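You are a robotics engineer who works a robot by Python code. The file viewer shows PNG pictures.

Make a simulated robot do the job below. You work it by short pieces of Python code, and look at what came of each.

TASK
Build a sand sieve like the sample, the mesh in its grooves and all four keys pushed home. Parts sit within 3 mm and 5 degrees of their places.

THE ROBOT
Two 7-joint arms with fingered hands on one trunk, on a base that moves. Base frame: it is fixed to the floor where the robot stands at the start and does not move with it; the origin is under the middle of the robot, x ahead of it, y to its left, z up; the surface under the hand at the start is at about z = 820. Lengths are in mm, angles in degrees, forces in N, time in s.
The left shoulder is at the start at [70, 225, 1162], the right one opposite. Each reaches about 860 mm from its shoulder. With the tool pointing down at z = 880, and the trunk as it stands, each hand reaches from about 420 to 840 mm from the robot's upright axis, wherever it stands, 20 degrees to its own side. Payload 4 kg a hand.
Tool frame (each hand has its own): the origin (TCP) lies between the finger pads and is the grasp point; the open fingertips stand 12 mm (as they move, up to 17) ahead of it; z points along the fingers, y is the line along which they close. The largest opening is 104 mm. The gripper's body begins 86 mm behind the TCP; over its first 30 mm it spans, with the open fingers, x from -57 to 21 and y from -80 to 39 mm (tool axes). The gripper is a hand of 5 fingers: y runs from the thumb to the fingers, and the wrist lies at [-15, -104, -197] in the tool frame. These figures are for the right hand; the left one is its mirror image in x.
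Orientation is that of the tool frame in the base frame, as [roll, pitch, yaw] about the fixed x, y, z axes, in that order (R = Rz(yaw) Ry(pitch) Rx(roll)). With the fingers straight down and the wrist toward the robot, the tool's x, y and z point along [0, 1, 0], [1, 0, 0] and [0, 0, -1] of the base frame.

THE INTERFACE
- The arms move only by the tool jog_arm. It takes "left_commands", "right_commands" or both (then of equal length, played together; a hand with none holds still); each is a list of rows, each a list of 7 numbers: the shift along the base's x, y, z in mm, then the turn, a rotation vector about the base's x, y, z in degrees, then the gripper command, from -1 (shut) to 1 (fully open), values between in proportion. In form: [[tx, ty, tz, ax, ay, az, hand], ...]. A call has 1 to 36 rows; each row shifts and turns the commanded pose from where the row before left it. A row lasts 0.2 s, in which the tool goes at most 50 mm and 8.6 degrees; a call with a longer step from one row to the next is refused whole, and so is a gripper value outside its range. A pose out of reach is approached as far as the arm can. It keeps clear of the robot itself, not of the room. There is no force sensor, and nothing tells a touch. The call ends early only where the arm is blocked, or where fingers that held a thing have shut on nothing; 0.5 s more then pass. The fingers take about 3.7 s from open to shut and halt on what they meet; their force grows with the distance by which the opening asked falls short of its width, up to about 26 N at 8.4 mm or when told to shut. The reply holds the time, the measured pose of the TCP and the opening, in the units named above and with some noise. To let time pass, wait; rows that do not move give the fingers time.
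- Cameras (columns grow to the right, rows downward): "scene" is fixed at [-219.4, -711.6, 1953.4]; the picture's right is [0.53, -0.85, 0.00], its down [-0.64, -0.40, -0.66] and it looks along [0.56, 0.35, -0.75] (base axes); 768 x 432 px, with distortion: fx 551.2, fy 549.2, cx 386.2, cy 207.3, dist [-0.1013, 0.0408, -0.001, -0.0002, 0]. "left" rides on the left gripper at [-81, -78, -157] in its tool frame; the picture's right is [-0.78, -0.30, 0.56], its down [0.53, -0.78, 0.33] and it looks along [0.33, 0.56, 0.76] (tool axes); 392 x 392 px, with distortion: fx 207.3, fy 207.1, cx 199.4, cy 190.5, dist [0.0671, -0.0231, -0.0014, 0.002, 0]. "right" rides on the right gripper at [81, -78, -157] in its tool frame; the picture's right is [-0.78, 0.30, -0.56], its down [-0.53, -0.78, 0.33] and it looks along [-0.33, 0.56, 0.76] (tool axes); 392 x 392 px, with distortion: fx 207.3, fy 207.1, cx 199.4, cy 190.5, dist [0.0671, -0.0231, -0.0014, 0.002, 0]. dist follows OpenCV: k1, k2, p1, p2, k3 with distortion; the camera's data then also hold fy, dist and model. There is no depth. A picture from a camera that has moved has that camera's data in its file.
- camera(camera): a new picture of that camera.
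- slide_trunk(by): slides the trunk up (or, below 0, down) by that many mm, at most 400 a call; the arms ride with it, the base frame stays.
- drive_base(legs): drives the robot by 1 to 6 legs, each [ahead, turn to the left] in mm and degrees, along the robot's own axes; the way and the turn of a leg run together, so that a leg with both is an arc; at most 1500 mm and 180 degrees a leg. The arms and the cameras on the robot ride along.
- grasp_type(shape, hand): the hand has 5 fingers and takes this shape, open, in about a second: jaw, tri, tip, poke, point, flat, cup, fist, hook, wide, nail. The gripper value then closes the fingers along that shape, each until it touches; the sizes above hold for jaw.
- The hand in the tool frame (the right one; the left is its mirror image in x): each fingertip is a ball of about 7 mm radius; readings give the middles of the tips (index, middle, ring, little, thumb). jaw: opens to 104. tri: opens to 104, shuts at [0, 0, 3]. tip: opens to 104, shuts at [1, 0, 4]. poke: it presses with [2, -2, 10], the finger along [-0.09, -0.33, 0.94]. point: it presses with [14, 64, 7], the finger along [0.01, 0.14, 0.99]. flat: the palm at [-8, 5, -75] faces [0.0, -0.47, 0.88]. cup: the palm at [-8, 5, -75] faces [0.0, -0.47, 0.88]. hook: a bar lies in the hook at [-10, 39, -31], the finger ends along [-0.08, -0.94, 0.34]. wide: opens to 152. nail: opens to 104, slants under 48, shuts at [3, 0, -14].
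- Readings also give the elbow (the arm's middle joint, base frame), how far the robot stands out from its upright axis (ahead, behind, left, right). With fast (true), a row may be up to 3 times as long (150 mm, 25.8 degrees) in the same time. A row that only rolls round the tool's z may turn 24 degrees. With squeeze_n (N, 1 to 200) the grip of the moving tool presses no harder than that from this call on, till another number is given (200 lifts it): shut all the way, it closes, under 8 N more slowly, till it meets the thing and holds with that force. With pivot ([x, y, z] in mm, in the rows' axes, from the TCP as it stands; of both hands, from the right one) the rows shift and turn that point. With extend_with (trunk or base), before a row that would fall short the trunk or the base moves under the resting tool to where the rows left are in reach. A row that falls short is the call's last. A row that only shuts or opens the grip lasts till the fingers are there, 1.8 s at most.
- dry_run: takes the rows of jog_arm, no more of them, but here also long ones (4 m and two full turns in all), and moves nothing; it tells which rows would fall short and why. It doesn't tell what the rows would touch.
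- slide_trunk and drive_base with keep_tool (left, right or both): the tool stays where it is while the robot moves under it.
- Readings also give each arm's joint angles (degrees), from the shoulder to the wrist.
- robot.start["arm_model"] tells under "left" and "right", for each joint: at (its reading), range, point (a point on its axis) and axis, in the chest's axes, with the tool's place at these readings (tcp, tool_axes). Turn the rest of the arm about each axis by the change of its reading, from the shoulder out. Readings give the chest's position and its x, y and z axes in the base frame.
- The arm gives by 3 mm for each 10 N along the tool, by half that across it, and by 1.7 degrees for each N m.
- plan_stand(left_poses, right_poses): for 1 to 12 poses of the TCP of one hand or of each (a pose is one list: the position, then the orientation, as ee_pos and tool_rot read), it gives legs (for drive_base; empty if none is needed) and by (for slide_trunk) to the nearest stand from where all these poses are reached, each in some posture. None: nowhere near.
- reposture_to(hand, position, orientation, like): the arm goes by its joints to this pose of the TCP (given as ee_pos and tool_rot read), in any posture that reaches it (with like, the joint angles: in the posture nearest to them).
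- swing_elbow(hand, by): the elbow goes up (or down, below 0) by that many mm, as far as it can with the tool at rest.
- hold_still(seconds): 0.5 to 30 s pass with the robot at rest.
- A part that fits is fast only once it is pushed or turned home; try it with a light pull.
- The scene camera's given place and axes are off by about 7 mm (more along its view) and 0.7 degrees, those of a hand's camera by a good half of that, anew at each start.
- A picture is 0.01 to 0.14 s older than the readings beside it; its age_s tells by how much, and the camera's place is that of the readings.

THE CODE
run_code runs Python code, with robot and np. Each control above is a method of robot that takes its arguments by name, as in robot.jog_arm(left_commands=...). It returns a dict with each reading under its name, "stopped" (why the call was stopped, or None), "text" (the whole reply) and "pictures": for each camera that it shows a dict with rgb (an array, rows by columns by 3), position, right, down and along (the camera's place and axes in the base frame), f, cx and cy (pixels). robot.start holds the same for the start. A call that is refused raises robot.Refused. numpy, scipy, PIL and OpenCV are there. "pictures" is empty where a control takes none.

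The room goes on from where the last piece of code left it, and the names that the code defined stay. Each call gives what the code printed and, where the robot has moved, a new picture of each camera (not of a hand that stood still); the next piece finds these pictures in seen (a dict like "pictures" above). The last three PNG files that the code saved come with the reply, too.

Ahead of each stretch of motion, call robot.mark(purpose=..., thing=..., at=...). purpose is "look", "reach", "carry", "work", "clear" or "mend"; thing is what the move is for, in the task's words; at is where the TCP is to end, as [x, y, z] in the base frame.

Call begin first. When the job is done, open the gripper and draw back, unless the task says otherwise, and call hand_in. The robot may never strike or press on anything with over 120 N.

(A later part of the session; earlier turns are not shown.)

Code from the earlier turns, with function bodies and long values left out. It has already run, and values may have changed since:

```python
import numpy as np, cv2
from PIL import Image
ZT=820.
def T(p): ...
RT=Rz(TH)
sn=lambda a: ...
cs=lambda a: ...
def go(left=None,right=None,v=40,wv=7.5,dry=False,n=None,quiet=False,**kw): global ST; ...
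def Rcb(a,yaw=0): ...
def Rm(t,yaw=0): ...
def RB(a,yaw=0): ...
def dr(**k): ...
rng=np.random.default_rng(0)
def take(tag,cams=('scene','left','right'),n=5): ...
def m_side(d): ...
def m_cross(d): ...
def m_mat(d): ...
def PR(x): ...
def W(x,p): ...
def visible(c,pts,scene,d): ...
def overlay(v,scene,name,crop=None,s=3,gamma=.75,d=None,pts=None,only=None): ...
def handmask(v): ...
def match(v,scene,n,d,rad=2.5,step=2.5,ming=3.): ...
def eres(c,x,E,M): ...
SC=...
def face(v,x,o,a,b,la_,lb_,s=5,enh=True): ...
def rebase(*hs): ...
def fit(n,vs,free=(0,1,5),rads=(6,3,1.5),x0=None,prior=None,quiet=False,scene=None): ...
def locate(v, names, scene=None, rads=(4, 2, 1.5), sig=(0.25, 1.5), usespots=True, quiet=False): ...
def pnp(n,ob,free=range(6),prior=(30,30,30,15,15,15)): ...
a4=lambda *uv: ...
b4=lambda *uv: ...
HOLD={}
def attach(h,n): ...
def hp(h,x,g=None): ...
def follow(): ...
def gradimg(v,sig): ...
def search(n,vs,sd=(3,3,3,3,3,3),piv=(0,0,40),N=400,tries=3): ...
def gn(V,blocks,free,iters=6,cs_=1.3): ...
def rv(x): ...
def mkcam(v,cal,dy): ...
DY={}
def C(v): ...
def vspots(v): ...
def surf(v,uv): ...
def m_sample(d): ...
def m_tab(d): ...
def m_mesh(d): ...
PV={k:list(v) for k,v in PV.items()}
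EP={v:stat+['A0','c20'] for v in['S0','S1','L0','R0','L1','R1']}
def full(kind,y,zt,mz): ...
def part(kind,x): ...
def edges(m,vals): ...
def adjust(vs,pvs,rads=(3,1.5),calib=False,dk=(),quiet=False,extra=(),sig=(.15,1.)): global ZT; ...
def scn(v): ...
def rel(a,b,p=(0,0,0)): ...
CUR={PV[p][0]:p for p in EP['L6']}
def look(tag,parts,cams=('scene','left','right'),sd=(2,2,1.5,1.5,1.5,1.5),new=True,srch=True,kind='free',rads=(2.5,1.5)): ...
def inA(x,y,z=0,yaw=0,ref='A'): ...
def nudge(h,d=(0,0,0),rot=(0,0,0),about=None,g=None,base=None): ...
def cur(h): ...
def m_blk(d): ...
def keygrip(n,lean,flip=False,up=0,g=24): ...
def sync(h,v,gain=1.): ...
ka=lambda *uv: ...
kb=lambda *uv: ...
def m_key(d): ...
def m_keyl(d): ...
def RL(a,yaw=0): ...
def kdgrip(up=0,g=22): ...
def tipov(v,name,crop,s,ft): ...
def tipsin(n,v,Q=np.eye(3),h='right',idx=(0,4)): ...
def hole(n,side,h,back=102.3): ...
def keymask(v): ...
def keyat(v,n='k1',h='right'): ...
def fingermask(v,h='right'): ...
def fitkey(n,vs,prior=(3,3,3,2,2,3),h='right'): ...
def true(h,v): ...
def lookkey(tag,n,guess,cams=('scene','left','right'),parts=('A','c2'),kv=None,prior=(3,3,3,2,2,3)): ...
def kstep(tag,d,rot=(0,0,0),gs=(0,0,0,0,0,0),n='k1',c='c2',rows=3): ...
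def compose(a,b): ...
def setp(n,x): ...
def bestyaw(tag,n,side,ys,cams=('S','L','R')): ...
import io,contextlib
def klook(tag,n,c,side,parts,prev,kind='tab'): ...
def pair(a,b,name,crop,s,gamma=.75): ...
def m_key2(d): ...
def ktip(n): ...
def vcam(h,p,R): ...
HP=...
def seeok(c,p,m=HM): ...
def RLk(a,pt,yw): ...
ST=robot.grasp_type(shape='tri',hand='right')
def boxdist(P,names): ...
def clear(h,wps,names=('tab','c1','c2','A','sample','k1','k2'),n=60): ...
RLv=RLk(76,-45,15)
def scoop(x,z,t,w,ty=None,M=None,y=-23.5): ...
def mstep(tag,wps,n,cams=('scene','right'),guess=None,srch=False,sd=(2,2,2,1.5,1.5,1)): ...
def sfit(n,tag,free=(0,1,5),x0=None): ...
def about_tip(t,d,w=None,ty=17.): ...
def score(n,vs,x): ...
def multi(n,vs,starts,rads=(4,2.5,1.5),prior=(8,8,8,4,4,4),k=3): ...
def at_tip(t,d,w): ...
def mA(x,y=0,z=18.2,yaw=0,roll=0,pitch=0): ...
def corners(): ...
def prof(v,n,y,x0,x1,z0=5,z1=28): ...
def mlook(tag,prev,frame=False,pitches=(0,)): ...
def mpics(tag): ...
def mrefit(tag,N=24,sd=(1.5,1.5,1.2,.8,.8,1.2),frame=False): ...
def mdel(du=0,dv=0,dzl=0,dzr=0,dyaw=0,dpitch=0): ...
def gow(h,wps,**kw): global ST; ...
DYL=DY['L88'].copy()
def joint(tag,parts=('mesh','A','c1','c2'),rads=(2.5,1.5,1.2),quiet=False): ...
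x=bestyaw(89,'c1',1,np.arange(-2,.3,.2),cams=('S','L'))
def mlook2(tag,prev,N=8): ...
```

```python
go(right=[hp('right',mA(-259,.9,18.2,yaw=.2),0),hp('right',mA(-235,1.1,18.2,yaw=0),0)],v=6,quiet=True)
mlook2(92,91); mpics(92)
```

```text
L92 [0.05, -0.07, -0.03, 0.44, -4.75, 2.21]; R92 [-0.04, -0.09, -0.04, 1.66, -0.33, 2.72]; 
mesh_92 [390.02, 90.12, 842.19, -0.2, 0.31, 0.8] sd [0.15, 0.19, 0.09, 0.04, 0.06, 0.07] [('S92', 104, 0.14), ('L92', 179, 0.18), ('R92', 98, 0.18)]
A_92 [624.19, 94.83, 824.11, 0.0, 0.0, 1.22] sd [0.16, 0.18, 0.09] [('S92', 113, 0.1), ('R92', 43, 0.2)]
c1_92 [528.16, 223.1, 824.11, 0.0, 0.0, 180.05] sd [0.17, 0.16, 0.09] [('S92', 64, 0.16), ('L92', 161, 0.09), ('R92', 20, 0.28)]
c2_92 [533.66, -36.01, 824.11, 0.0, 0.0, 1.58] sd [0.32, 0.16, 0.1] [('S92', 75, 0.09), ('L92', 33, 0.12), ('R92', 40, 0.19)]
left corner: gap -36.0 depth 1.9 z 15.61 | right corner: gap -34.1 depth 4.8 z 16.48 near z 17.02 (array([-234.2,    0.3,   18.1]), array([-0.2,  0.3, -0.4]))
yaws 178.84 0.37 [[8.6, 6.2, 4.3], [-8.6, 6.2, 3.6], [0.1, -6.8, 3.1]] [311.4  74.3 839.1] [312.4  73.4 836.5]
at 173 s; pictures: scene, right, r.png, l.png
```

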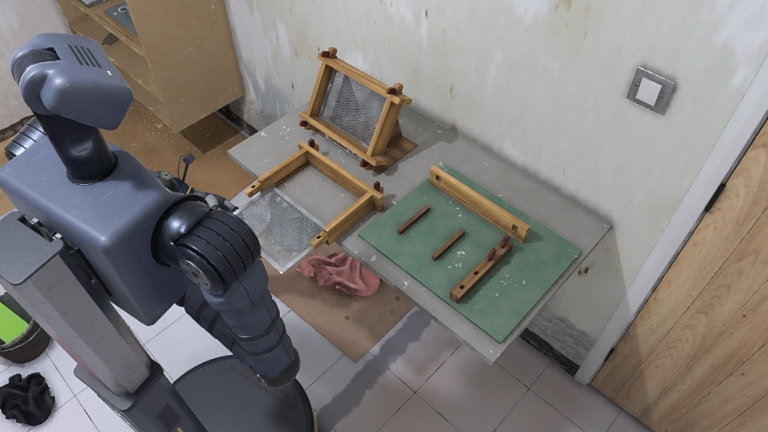

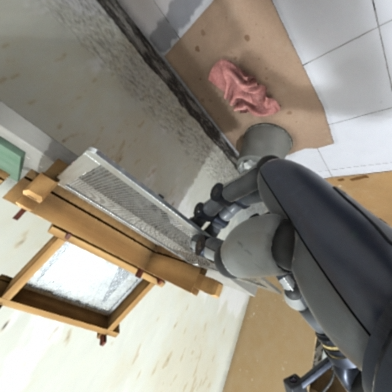

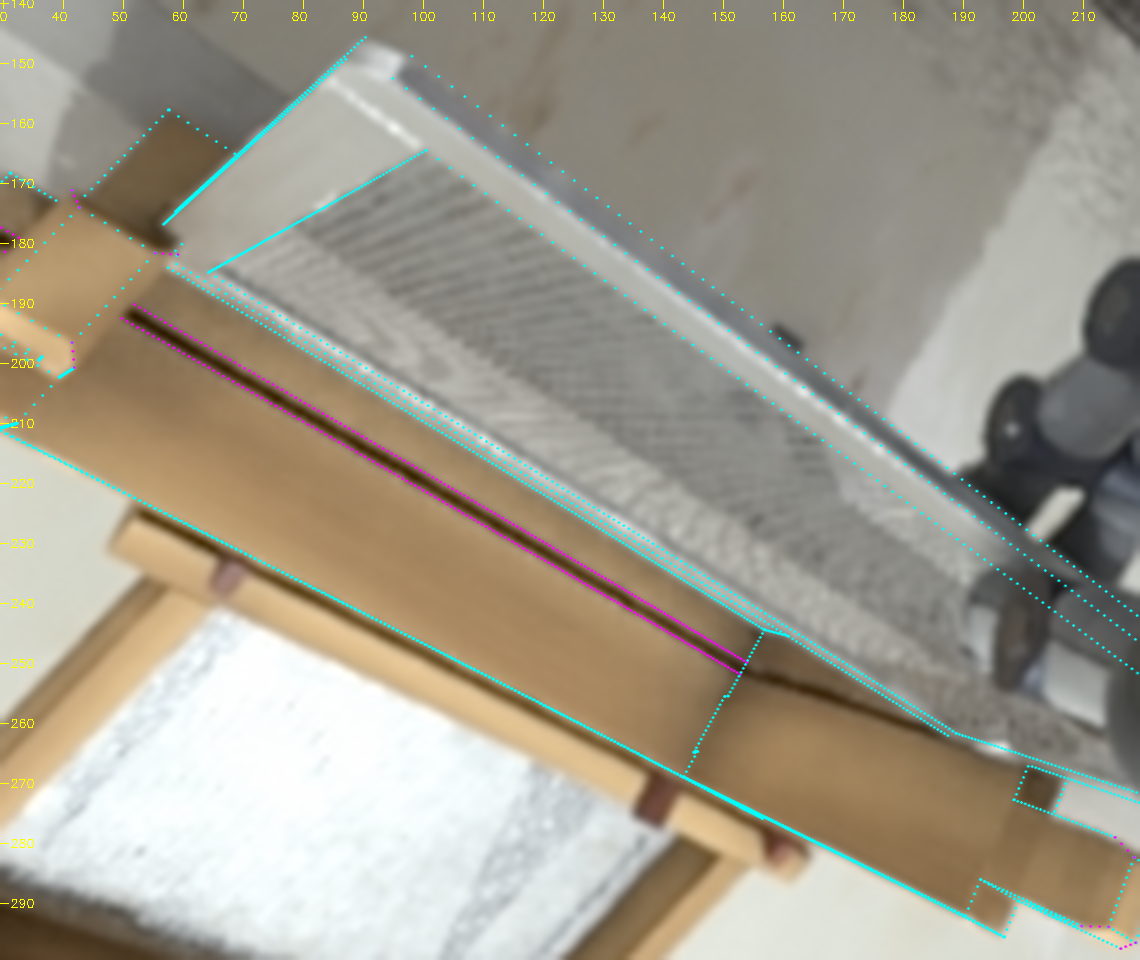

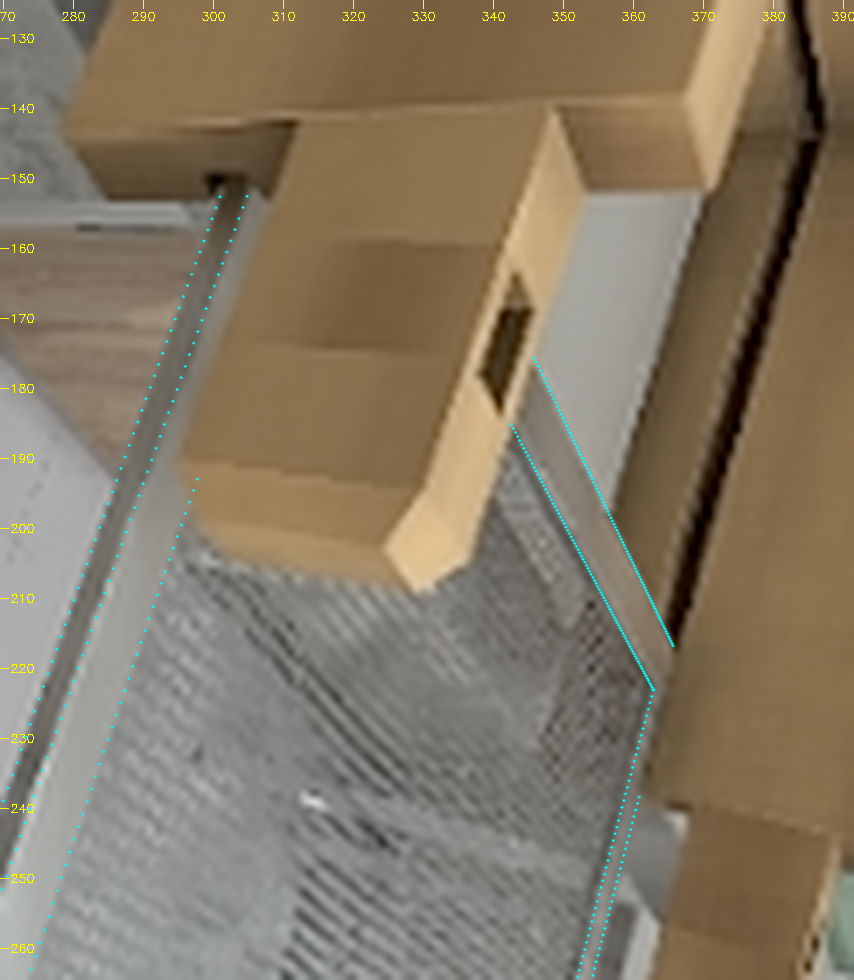

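```python
go(right=[hp('right',mA(-226,1.4,18.1,yaw=-.3),0),hp('right',mA(-165,1.1,18.1,yaw=-.35),0)],v=10,quiet=True)
mlook2(93,92); overlay('L93',SC,'l.png',crop=(270,125,392,265),s=7,only=['mesh'])
```

```text
L93 [0.08, -0.09, -0.01, 0.56, -4.76, 2.24]; R93 [-0.19, -0.22, 0.09, 0.97, -1.53, 3.84]; 
mesh_93 [457.71, 91.49, 842.25, -0.26, -0.21, 0.84] sd [0.16, 0.21, 0.1, 0.04, 0.06, 0.09] [('S93', 97, 0.19), ('L93', 118, 0.29), ('R93', 112, 0.18)]
A_93 [624.29, 94.85, 824.11, 0.0, 0.0, 1.19] sd [0.16, 0.17, 0.09] [('S93', 112, 0.1), ('R93', 20, 0.08)]
c1_93 [528.36, 222.99, 824.11, 0.0, 0.0, 180.09] sd [0.16, 0.16, 0.09] [('S93', 55, 0.2), ('L93', 160, 0.1), ('R93', 28, 0.15)]
c2_93 [533.71, -36.03, 824.11, 0.0, 0.0, 1.63] sd [0.31, 0.16, 0.09] [('S93', 74, 0.11), ('L93', 14, 0.26), ('R93', 60, 0.18)]
left corner: gap -103.5 depth 3.4 z 16.36 | right corner: gap -101.9 depth 5.2 z 17.49 near z 16.26 (array([-166.6,    0.1,   18.1]), array([-0.3, -0.2, -0.4]))
yaws 178.9 0.44 [[8.6, 6.2, 4.3], [-8.6, 6.2, 3.6], [0.1, -6.8, 3.1]] [380.2  75.2 838.1] [381.6  75.7 836. ]
at 175 s; pictures: scene, right, l.png
```

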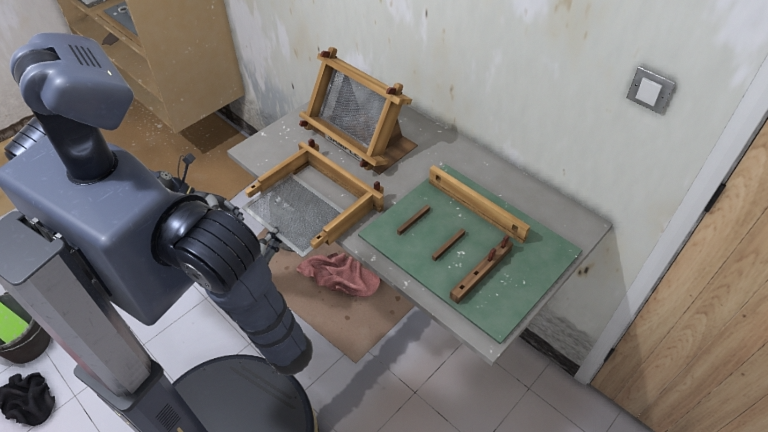

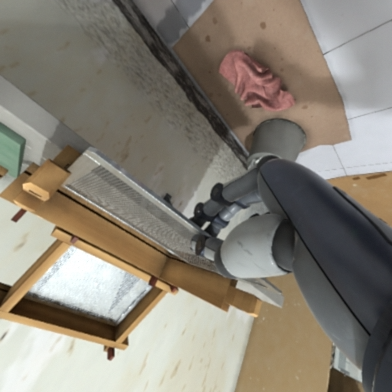

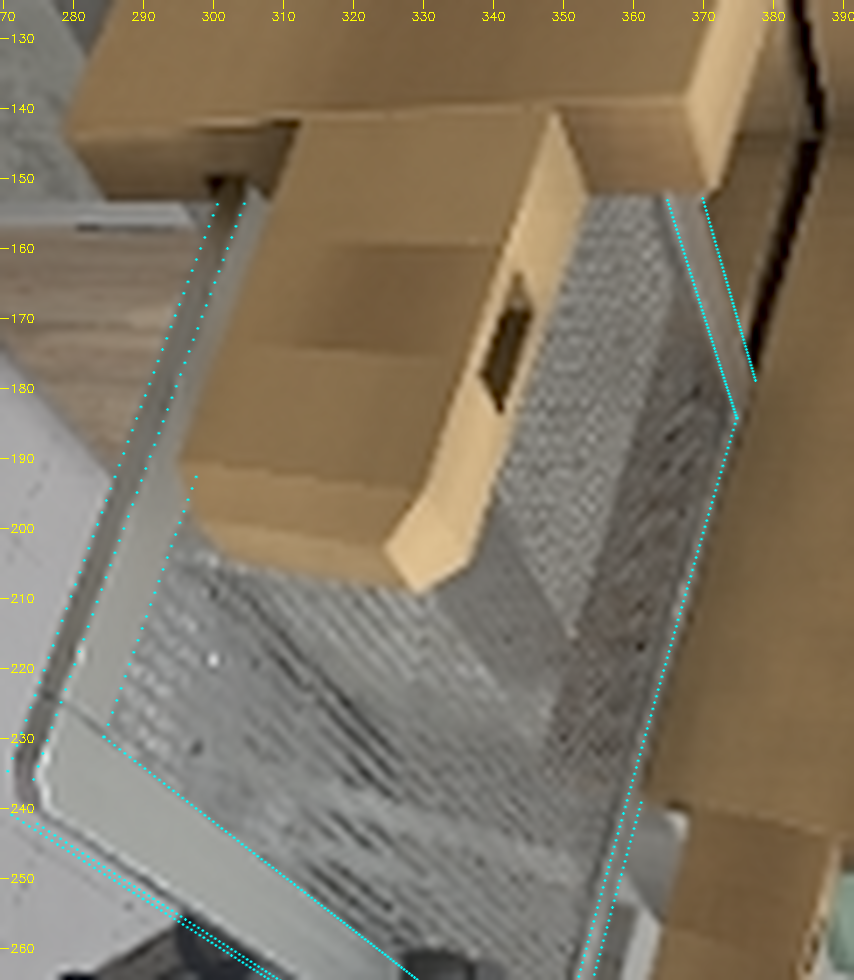

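```python
go(right=[hp('right',mA(-101,.5,18.1,yaw=-.15),0)],v=11,quiet=True)
mlook2(94,93); overlay('R94',SC,'r.png',crop=(30,140,300,320),s=4.5,only=['mesh','c1','c2','A'])
```

```text
L94 [0.05, -0.08, -0.04, 0.31, -4.83, 1.87]; R94 [-0.13, 0.23, 0.22, 2.43, 0.27, 3.52]; 
mesh_94 [521.83, 95.0, 844.51, 0.21, 0.28, 1.65] sd [0.21, 0.22, 0.13, 0.05, 0.07, 0.13] [('S94', 81, 0.28), ('L94', 75, 0.29), ('R94', 116, 0.22)]
A_94 [624.22, 94.61, 824.11, 0.0, 0.0, 1.23] sd [0.18, 0.17, 0.09] [('S94', 87, 0.14), ('R94', 11, 0.07)]
c1_94 [528.03, 223.33, 824.11, 0.0, 0.0, 179.85] sd [0.17, 0.17, 0.09] [('S94', 50, 0.21), ('L94', 164, 0.1), ('R94', 32, 0.24)]
c2_94 [533.58, -36.1, 824.11, 0.0, 0.0, 1.44] sd [0.34, 0.17, 0.09] [('S94', 65, 0.14), ('L94', 8, 0.62), ('R94', 46, 0.16)]
left corner: gap -166.1 depth 8.0 z 18.86 | right corner: gap -167.9 depth 1.9 z 17.94 near z 19.30 (array([-102.4,    2.6,   20.4]), array([0.2, 0.3, 0.4]))
yaws 178.62 0.21 [[7.2, 6.2, 4.1], [-11.3, 6.3, 4.2], [-0.7, -6.9, 2.5]] [445.7  76.6 841. ] [447.2  77.2 836.2]
at 177 s; pictures: scene, right, r.png
```

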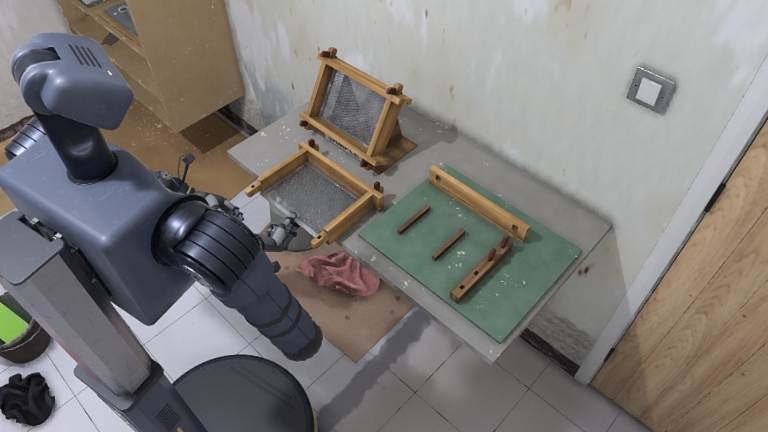

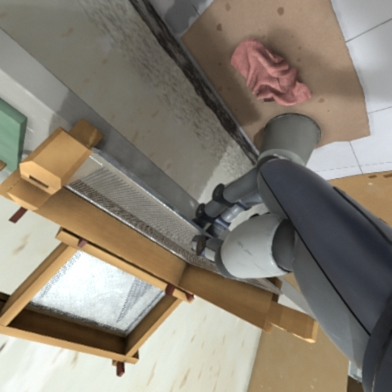

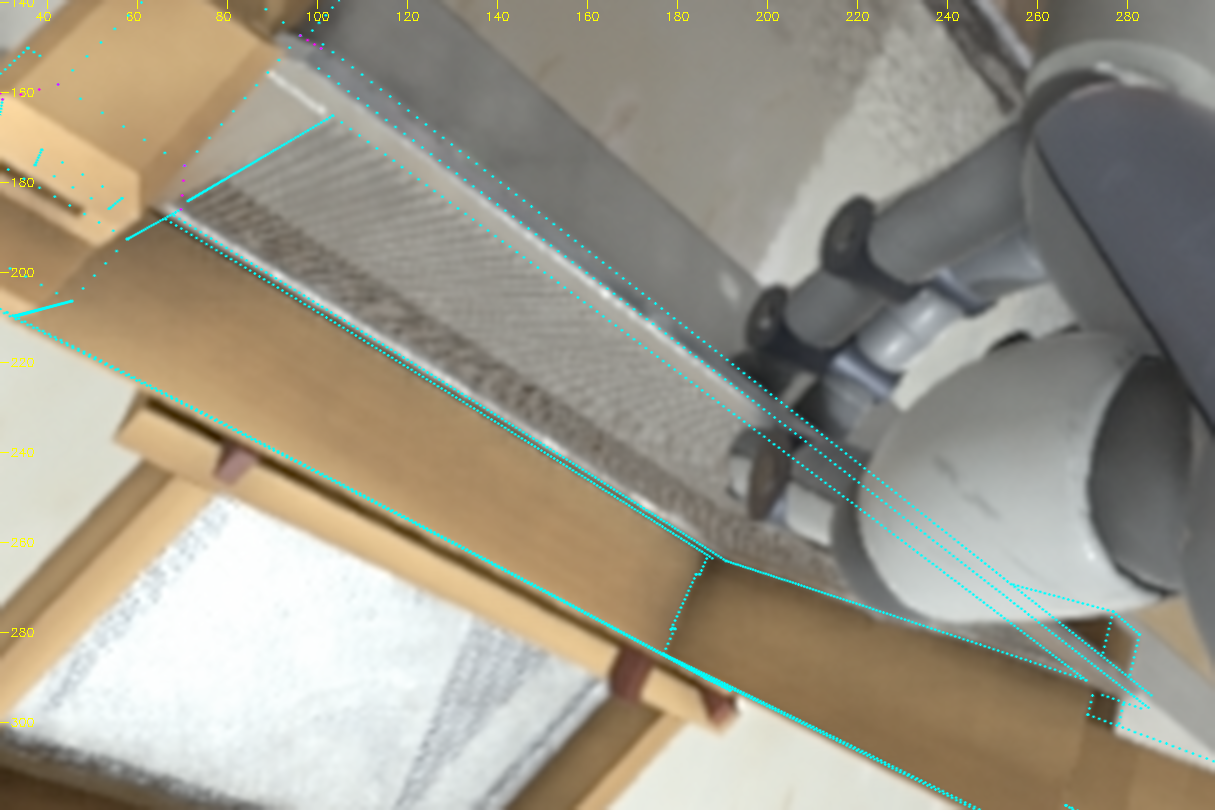

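```python
DY['R94']=np.array([-.1,-.1,0,1.2,-1,3.]); DY['L94']=DYL.copy()
setp('A',[624.2,94.85,ZT,0,0,1.22]); setp('mesh',mA(-102,0,18.1,yaw=0))
setp('c2',bestyaw(94,'c2',-1,np.arange(-.4,2.7,.2))); x=bestyaw(94,'c1',1,np.arange(-2.6,0,.2)); x[0]-=.7; setp('c1',x)
joint(94); corners(); print(rel('A','c1')[1],rel('A','c2')[1])
overlay('R94',SC,'r.png',crop=(0,100,330,350),s=3.6,only=['mesh','c1','c2','A']); overlay('S94',SC,'s.png',crop=(235,130,395,260),s=7,only=['mesh','c1','c2','A']); overlay('L94',SC,'l.png',crop=(270,125,392,285),s=6,only=['mesh','c2'])
```

```text
[(59, -0.4), (65, -0.2), (72, 0.0), (78, 0.20000000000000007), (82, 0.4), (96, 0.6), (83, 0.8000000000000002), (78, 1.0), (95, 1.2000000000000002), (77, 1.4), (65, 1.6), (68, 1.8000000000000003), (67, 2.0000000000000004), (68, 2.2), (71, 2.4000000000000004), (75, 2.6)]
[(74, -2.6), (85, -2.4), (93, -2.1999999999999997), (95, -1.9999999999999996), (100, -1.7999999999999994), (120, -1.5999999999999992), (158, -1.399999999999999), (190, -1.1999999999999988), (179, -0.9999999999999987), (130, -0.7999999999999985), (96, -0.5999999999999983), (79, -0.39999999999999813), (74, -0.19999999999999796)]
L94 [0.08, -0.09, -0.04, 0.44, -4.78, 1.87]; R94 [-0.18, 0.02, 0.27, 2.74, -0.07, 2.24]; 
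mesh_94 [522.05, 93.95, 843.66, 0.04, 0.15, 1.07] sd [0.2, 0.23, 0.13, 0.05, 0.07, 0.14] [('S94', 83, 0.22), ('L94', 75, 0.3), ('R94', 109, 0.24)]
A_94 [624.33, 94.45, 824.11, 0.0, 0.0, 1.24] sd [0.18, 0.17, 0.09] [('S94', 88, 0.11), ('R94', 11, 0.14)]
c1_94 [528.21, 223.27, 824.11, 0.0, 0.0, 179.85] sd [0.17, 0.17, 0.09] [('S94', 50, 0.21), ('L94', 163, 0.1), ('R94', 44, 0.41)]
c2_94 [533.87, -36.31, 824.11, 0.0, 0.0, 1.49] sd [0.34, 0.17, 0.09] [('S94', 65, 0.1), ('L94', 8, 0.55), ('R94', 47, 0.19)]
left corner: gap -167.4 depth 6.2 z 17.84 | right corner: gap -166.6 depth 3.7 z 17.68 near z 18.24 (array([-102.3,    1.7,   19.5]), array([ 0. ,  0.1, -0.2]))
[  0.    0.  178.6] [0.  0.  0.3]
at 177 s; pictures: r.png, s.png, l.png
```

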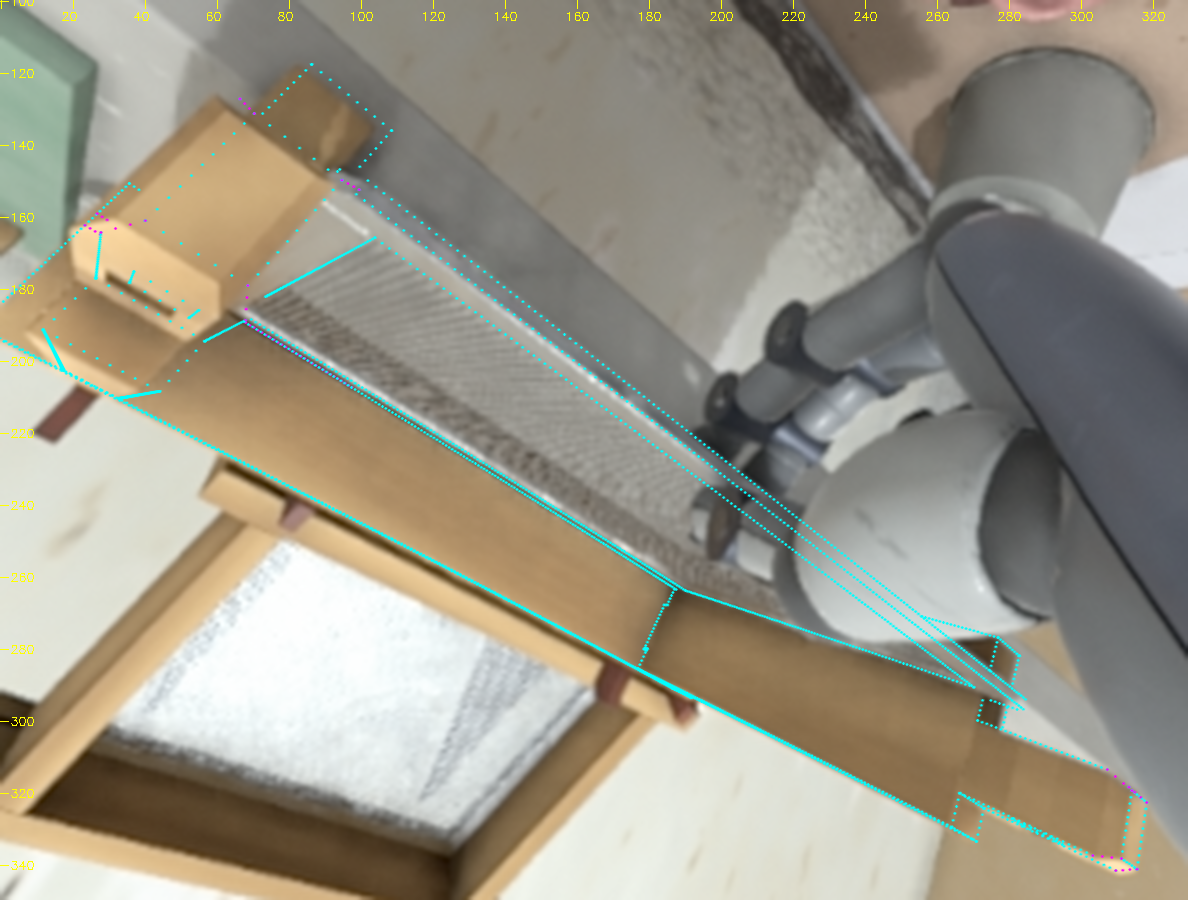

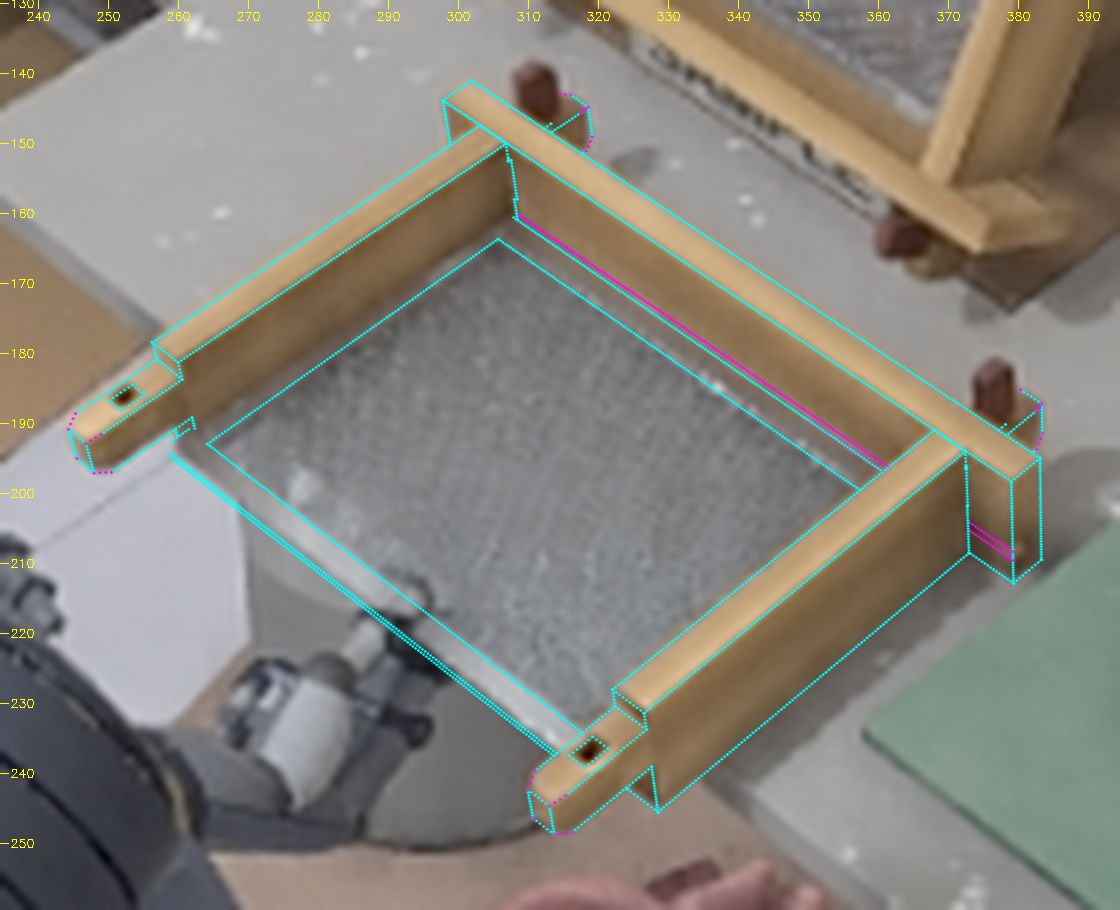

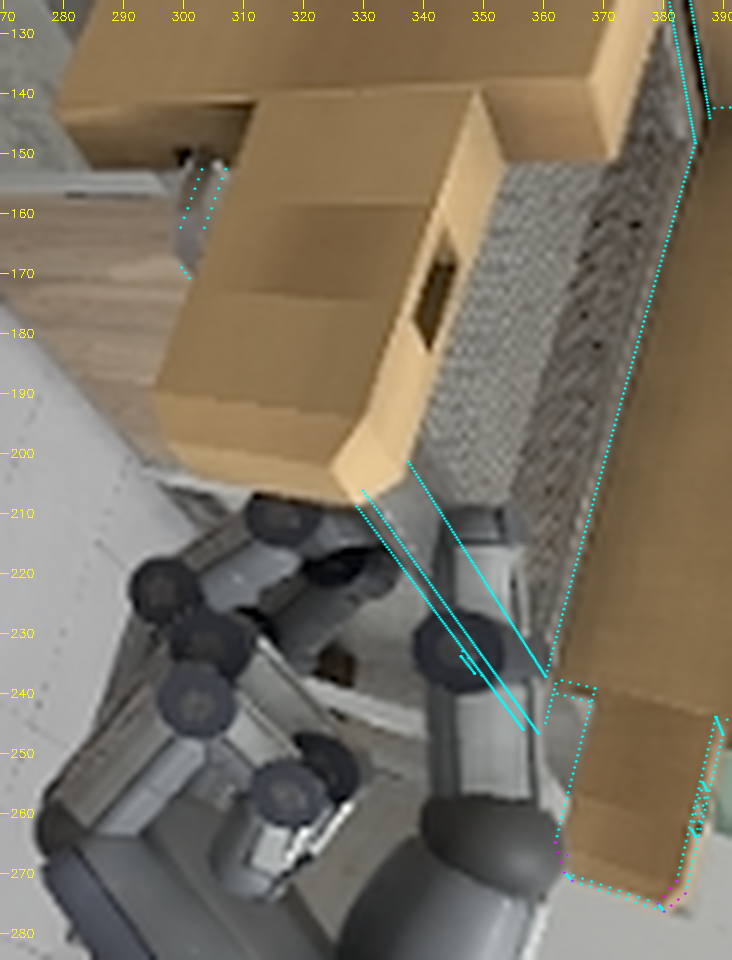

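```python
def camfix(v,names,N=10,sd=(.15,.15,.15,1.5,2,1.5),ep=None):
    d0=DY[v].copy(); res=[]; old=EP[v]; EP[v]=[CUR[n] for n in names]
    for i in range(N):
        DY[v]=d0+(rng.normal(0,sd) if i else 0); adjust([v],[],(4,2,1.5),quiet=True,sig=(.2,2.)); res.append((sum(score(n,[v],SC[n]) for n in names),DY[v].copy()))
    res.sort(key=lambda r:-r[0]); DY[v]=res[0][1]; EP[v]=old; print([(round(s),d.round(2).tolist()) for s,d in res[:2]],round(res[-1][0]))
setp('c2',[533.7,-36.03,ZT,0,0,1.6]); setp('A',[624.25,94.85,ZT,0,0,1.22]); setp('c1',[528.3,223.1,ZT,0,0,180.0]); setp('mesh',mA(-102,0,18.1,yaw=0))
DY['R94']=np.array([-.1,0,.1,1.5,1.5,3.]); camfix('R94',['A','c1','c2','sample','tab','mat'])
joint(94); corners(); print(rel('A','c1')[1],rel('A','c2')[1],true('right','R94')[0],cur('right')[0])
overlay('R94',SC,'r.png',crop=(0,100,330,350),s=3.6,only=['mesh','c1','c2','A'])
```

```text
[(363, [-0.07, -0.16, -0.1, 2.75, 1.88, 1.18]), (363, [-0.07, -0.17, -0.1, 2.74, 1.88, 1.18])] 301
L94 [0.11, -0.07, -0.05, 0.21, -4.82, 1.85]; R94 [-0.04, -0.1, 0.07, 2.38, 0.95, 1.29]; 
mesh_94 [522.4, 94.45, 843.13, 0.1, -0.28, 0.64] sd [0.21, 0.2, 0.12, 0.05, 0.06, 0.12] [('S94', 83, 0.23), ('L94', 69, 0.44), ('R94', 119, 0.26)]
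A_94 [624.33, 94.7, 824.11, 0.0, 0.0, 1.33] sd [0.18, 0.17, 0.08] [('S94', 87, 0.14), ('R94', 11, 0.09)]
c1_94 [527.91, 223.35, 824.11, 0.0, 0.0, 179.87] sd [0.16, 0.17, 0.09] [('S94', 49, 0.21), ('L94', 162, 0.1), ('R94', 46, 0.12)]
c2_94 [534.15, -36.6, 824.11, 0.0, 0.0, 1.84] sd [0.27, 0.15, 0.08] [('S94', 63, 0.16), ('L94', 10, 0.3), ('R94', 122, 0.15)]
left corner: gap -169.1 depth 5.9 z 18.12 | right corner: gap -165.8 depth 4.1 z 17.70 near z 17.04 (array([-101.9,    2.1,   19. ]), array([ 0.1, -0.3, -0.7]))
[  0.    0.  178.5] [0.  0.  0.5] [445.6  77.3 838.8] [447.2  77.2 836.2]
at 177 s; pictures: r.png
```

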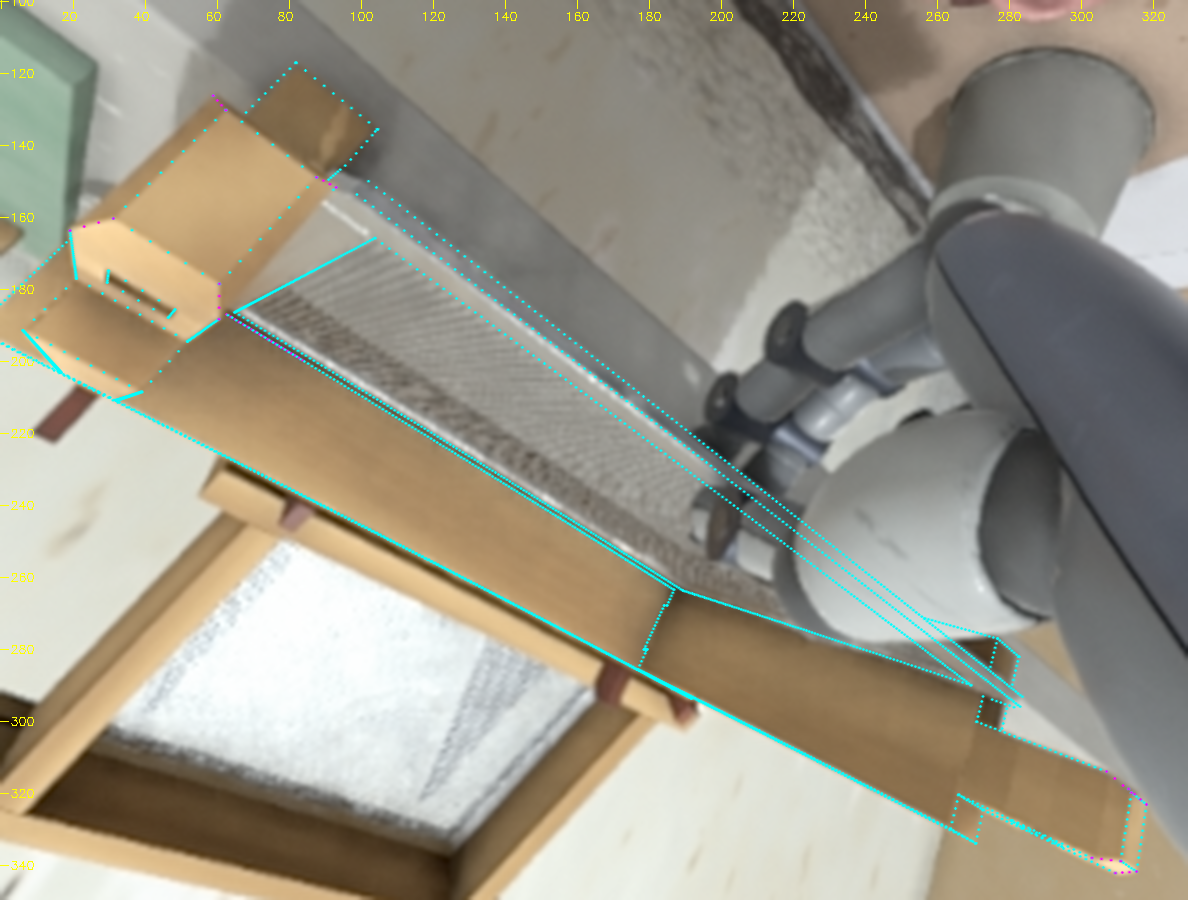

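```python
go(right=[nudge('right',(6.5,-.7,.2),g=0)],n=3,quiet=True)
mlook2(95,94); pair('S94','S95','s.png',(285,130,395,215),7,.8)
```

```text
L95 [0.01, -0.1, -0.03, 0.41, -4.81, 2.29]; R95 [-0.01, -0.07, 0.05, 1.32, 1.01, 3.29]; 
mesh_95 [530.42, 92.69, 843.88, -0.21, 0.78, 0.89] sd [0.24, 0.21, 0.11, 0.05, 0.05, 0.15] [('S95', 57, 0.17), ('L95', 68, 0.4), ('R95', 139, 0.24)]
A_95 [625.59, 94.84, 824.11, 0.0, 0.0, 1.46] sd [0.18, 0.17, 0.08] [('S95', 86, 0.16), ('R95', 12, 0.13)]
c1_95 [528.6, 223.02, 824.11, 0.0, 0.0, 180.09] sd [0.16, 0.17, 0.09] [('S95', 49, 0.22), ('L95', 160, 0.11), ('R95', 51, 0.18)]
c2_95 [535.45, -37.1, 824.11, 0.0, 0.0, 2.17] sd [0.27, 0.15, 0.08] [('S95', 65, 0.09), ('L95', 7, 0.81), ('R95', 131, 0.22)]
left corner: gap -175.8 depth 4.5 z 16.52 | right corner: gap -173.0 depth 5.7 z 17.44 near z 19.47 (array([-95.2,   0.3,  19.8]), array([-0.2,  0.8, -0.6]))
yaws 178.63 0.71 [[10.7, 6.3, 4.8], [-11.6, 6.8, 2.6], [0.0, -7.2, 3.5]] [453.   77.5 837.8] [453.7  76.5 836.4]
at 178 s; pictures: scene, right, s.png
```

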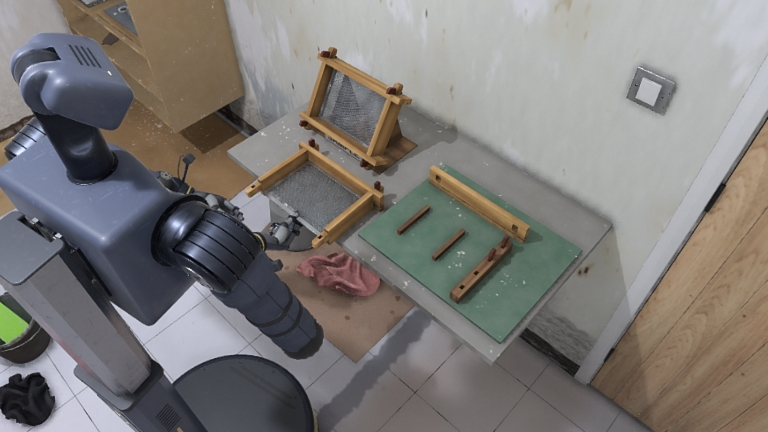

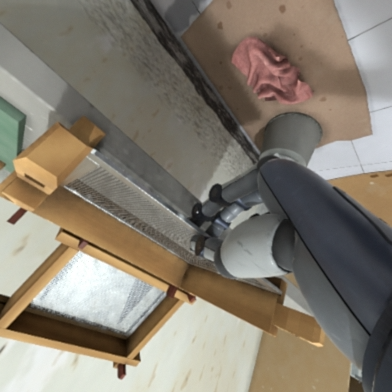

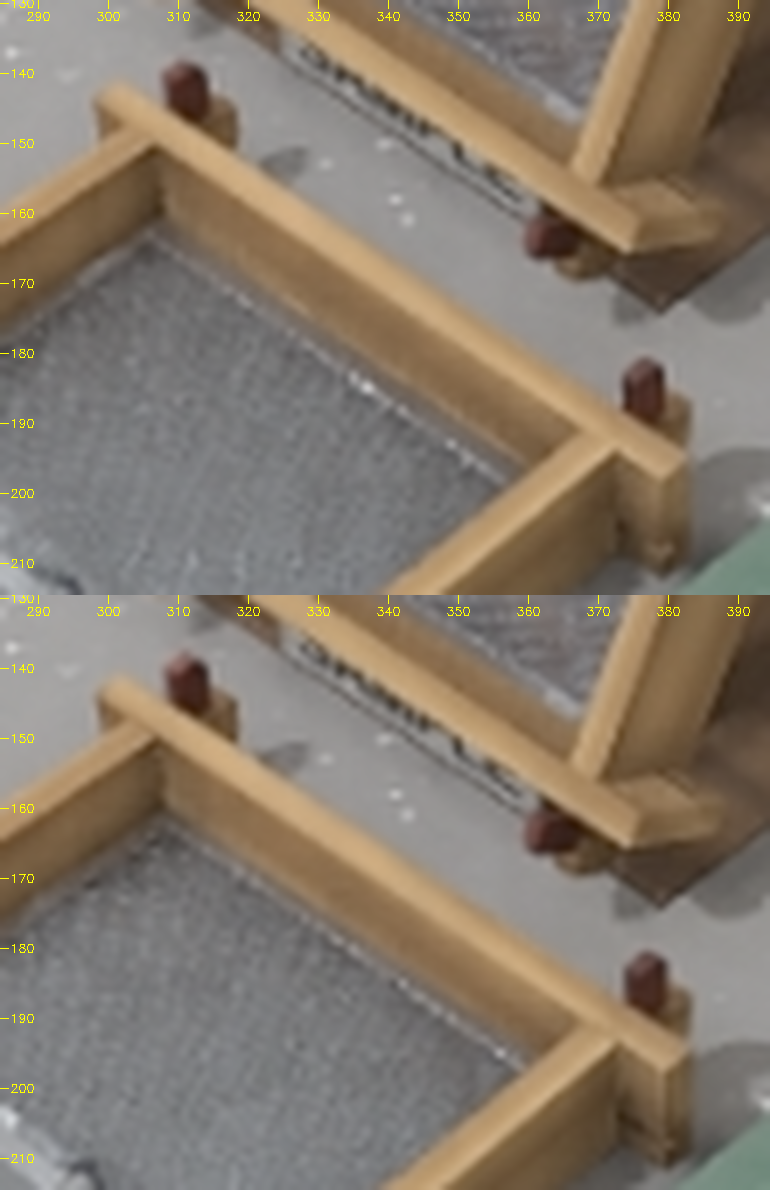

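```python
for tag in (94,95):
  sc=dict(SC); sc.update(scn('S%d'%tag))
  for vs in (['S'],['L'],['R'],['S','L','R']):
    sc['mesh']=np.array([522.4 if tag==94 else 530,93.5,ZT+18.2,0,0,.9]); x=fit('mesh',[k+str(tag) for k in vs],free=(0,1,5),rads=(2.5,1.5,1.2),scene=sc,quiet=True,prior=(5,1,1,1,1,.5))
    print(tag,vs,x.round(2).tolist(),((x[:3]-sc['A'][:3])@PR(sc['A'])).round(1))
ims=[]
for tag in (94,95):
    a=scn('S%d'%tag)['A']
    im=face('S%d'%tag,a,(-40,-100,18.2),(1,0,0),(0,1,0),45,220,4,False); im=((im/255.)**.8*255).astype(np.uint8).copy(); im[::5,int(32*4)]=(0,255,255); im[::10,int(25*4)]=(255,0,0); ims.append(im)
    im=face('S%d'%tag,a,(-205,-100,18.2),(1,0,0),(0,1,0),45,220,4,False); im=((im/255.)**.8*255).astype(np.uint8).copy(); im[::5,int(27*4)]=(0,255,255); im[::10,int(21*4)]=(255,0,0); ims.append(im)
Image.fromarray(np.concatenate(ims,1)).save('s.png'); pair('L94','L95','l2.png',(285,138,322,178),17,.6); pair('R94','R95','r.png',(65,115,125,180),10,.7)
```

```text
94 ['S'] [523.04, 101.89, 842.31, 0.0, 0.0, 0.98] [-101.1    9.5   18.2]
94 ['L'] [522.99, 90.29, 842.31, 0.0, 0.0, -1.35] [-101.4   -2.1   18.2]
94 ['R'] [522.99, 94.63, 842.31, 0.0, 0.0, 0.61] [-101.3    2.3   18.2]
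94 ['S', 'L', 'R'] [523.07, 94.55, 842.31, 0.0, 0.0, 0.64] [-101.2    2.2   18.2]
95 ['S'] [531.22, 88.55, 842.31, 0.0, 0.0, 1.1] [-94.5  -3.9  18.2]
95 ['L'] [530.39, 82.14, 842.31, 0.0, 0.0, 1.04] [-95.5 -10.3  18.2]
95 ['R'] [530.77, 93.69, 842.31, 0.0, 0.0, 0.77] [-94.8   1.3  18.2]
95 ['S', 'L', 'R'] [531.1, 93.5, 842.31, 0.0, 0.0, 0.73] [-94.5   1.1  18.2]
at 178 s; pictures: s.png, l2.png, r.png
```

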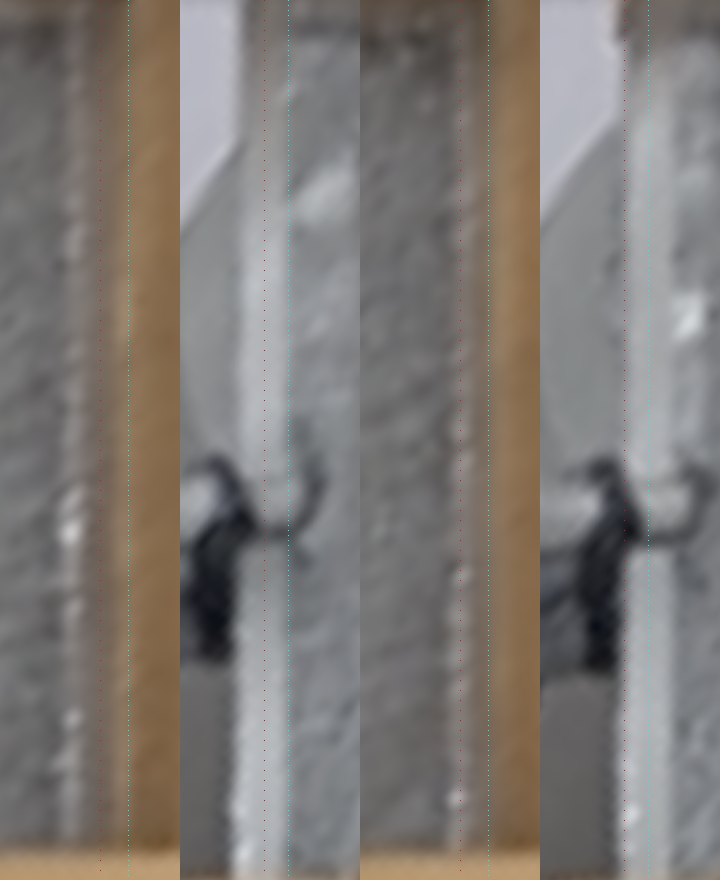

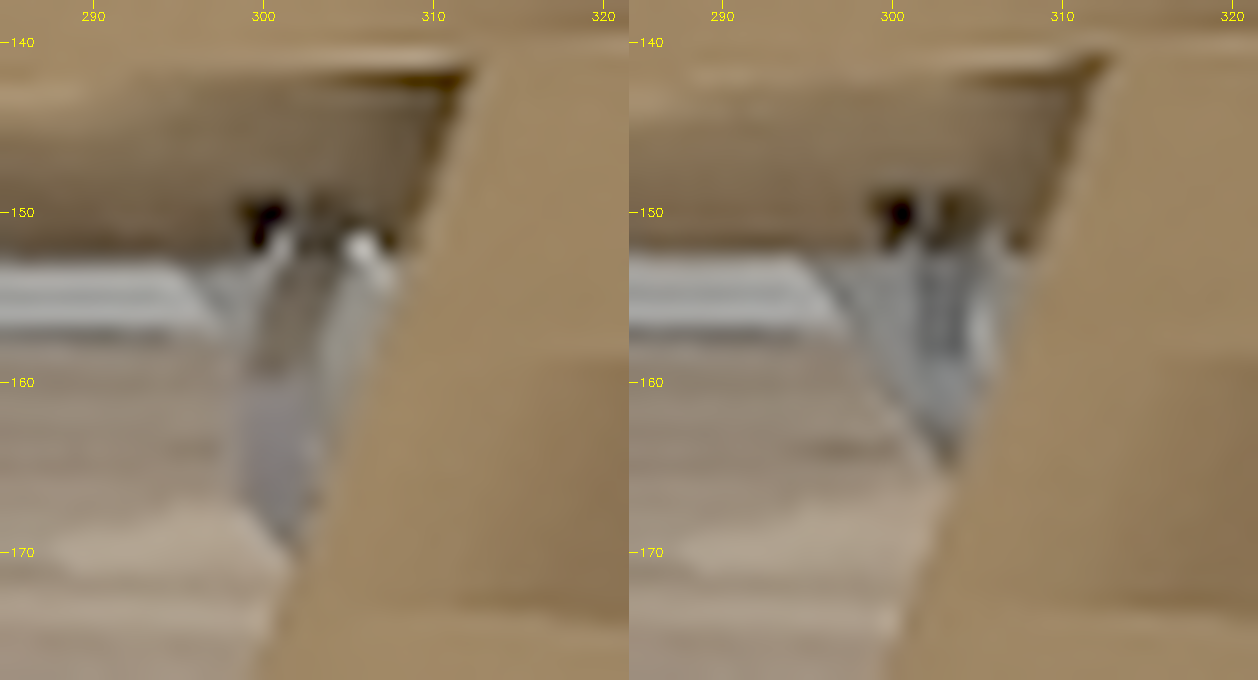

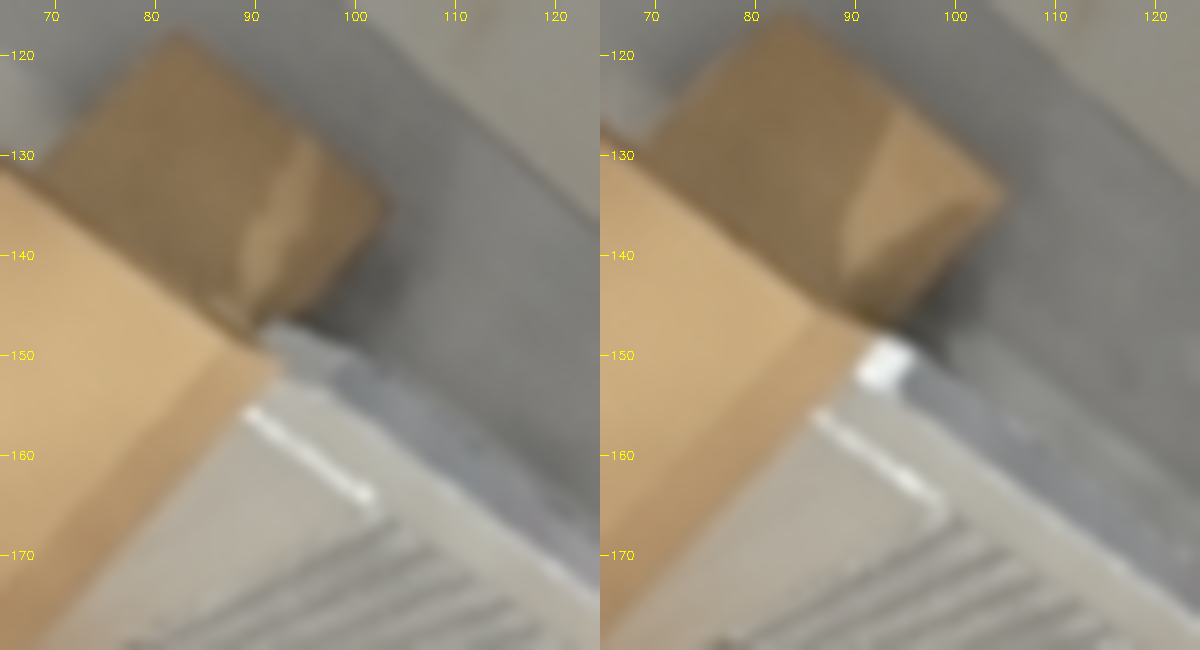

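```python
setp('mesh',mA(-94,1,18.2,yaw=-.5))
print((RT.T@RLv).round(2))
for R in (RLv,RLk(65,-30,10),RLk(60,-20,10)):
    Hh=T(HP[:,:3]@R.T); print(np.c_[Hh,HP[:,3]].round().astype(int).tolist())
    dr(left=[([365,275,800],R,24),([435,270,858],R,24),([435,238,858],R,24)])
back=nudge('right',(-45,-8,0))
for a in (0,10,20):
    print('lean',a)
    w=[back,([400,40,930],Rm(30,0),30),([560,-100,990],Rcb(10),40),([780,-250,960],RB(a),40),([799,-254,874],RB(a),30)]
    dr(right=w,n=30)
    w+=[([795,-254,960],RB(a),0),([620,-180,975],RB(a,80),0),([430,20,965],RB(a,170),0),([372,88,950],RB(a,181),0),([372,90,866],RB(a,181),0),([440,90,866],RB(a,181),0)]
    dr(right=w,n=36)
```

```text
[[-0.7  0.7  0.1]
 [ 0.1  0.2 -1. ]
 [-0.7 -0.7 -0.2]]
[[18, 0, -10, 7], [5, 1, -21, 7], [-7, 5, -33, 7], [-18, 18, -42, 7], [25, 44, -11, 9], [-16, 52, -44, 9], [19, 89, 2, 11], [-23, 93, -33, 11], [-13, -7, 14, 7], [-26, 45, 38, 11], [-21, 82, 43, 15], [-58, 104, 48, 35], [-99, 175, 97, 42], [-8, 135, 138, 22]]
    every row is in reach
[[19, -2, -6, 7], [10, 4, -19, 7], [3, 12, -32, 7], [-4, 29, -40, 7], [34, 39, 4, 9], [4, 62, -34, 9], [33, 81, 25, 11], [2, 101, -16, 11], [-17, -6, 9, 7], [-25, 42, 41, 11], [-16, 76, 56, 15], [-49, 104, 58, 35], [-87, 172, 112, 42], [-16, 107, 160, 22]]
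    every row is in reach
[[20, -2, -3, 7], [13, 5, -17, 7], [8, 16, -30, 7], [3, 33, -37, 7], [34, 36, 14, 9], [12, 64, -26, 9], [31, 76, 39, 11], [8, 102, -4, 11], [-19, -6, 5, 7], [-30, 39, 41, 11], [-22, 70, 61, 15], [-55, 99, 61, 35], [-98, 164, 116, 42], [-39, 90, 166, 22]]
    every row is in reach
lean 0
    right hand would fall short: row 8, 9, 10, 11, 12, 13, 14, 15, 16, 17, 18, 19, 20, 21, 22, 23, 24, 25, 26, 27, 28 (row 8: the arm would meet the robot's body; short by 15.0 mm and 7.0 degrees; another posture of the arm reaches the last pose; with extend_with the robot looks for a place from which the rows are in reach)
    right hand would fall short: row 5, 6, 7, 8, 9, 10, 11, 12, 13, 14 (row 5: the arm would meet the robot's body; short by 13.0 mm and 6.0 degrees; another posture of the arm reaches the last pose; with extend_with the robot looks for a place from which the rows are in reach)
lean 10
    right hand would fall short: row 8, 9, 10, 11, 12, 13, 14, 15, 16, 17, 18, 19, 21 (row 8: the arm would meet the robot's body; short by 15.0 mm and 7.0 degrees; another posture of the arm reaches the last pose; with extend_with the robot looks for a place from which the rows are in reach)
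    right hand would fall short: row 5, 6, 7, 8, 9, 10, 11, 12, 13, 14 (row 5: the arm would meet the robot's body; short by 12.0 mm and 6.0 degrees; another posture of the arm reaches the last pose; with extend_with the robot looks for a place from which the rows are in reach)
lean 20
    right hand would fall short: row 8, 9, 10, 11, 12, 13, 14, 15, 16, 17, 18 (row 8: the arm would meet the robot's body; short by 15.0 mm and 7.0 degrees; another posture of the arm reaches the last pose; with extend_with the robot looks for a place from which the rows are in reach)
    right hand would fall short: row 5, 6, 7, 8, 9, 10, 11, 12, 13 (row 5: the arm would meet the robot's body; short by 13.0 mm and 6.0 degrees; another posture of the arm reaches the last pose; with extend_with the robot looks for a place from which the rows are in reach)
at 178 s; pictures: scene
```

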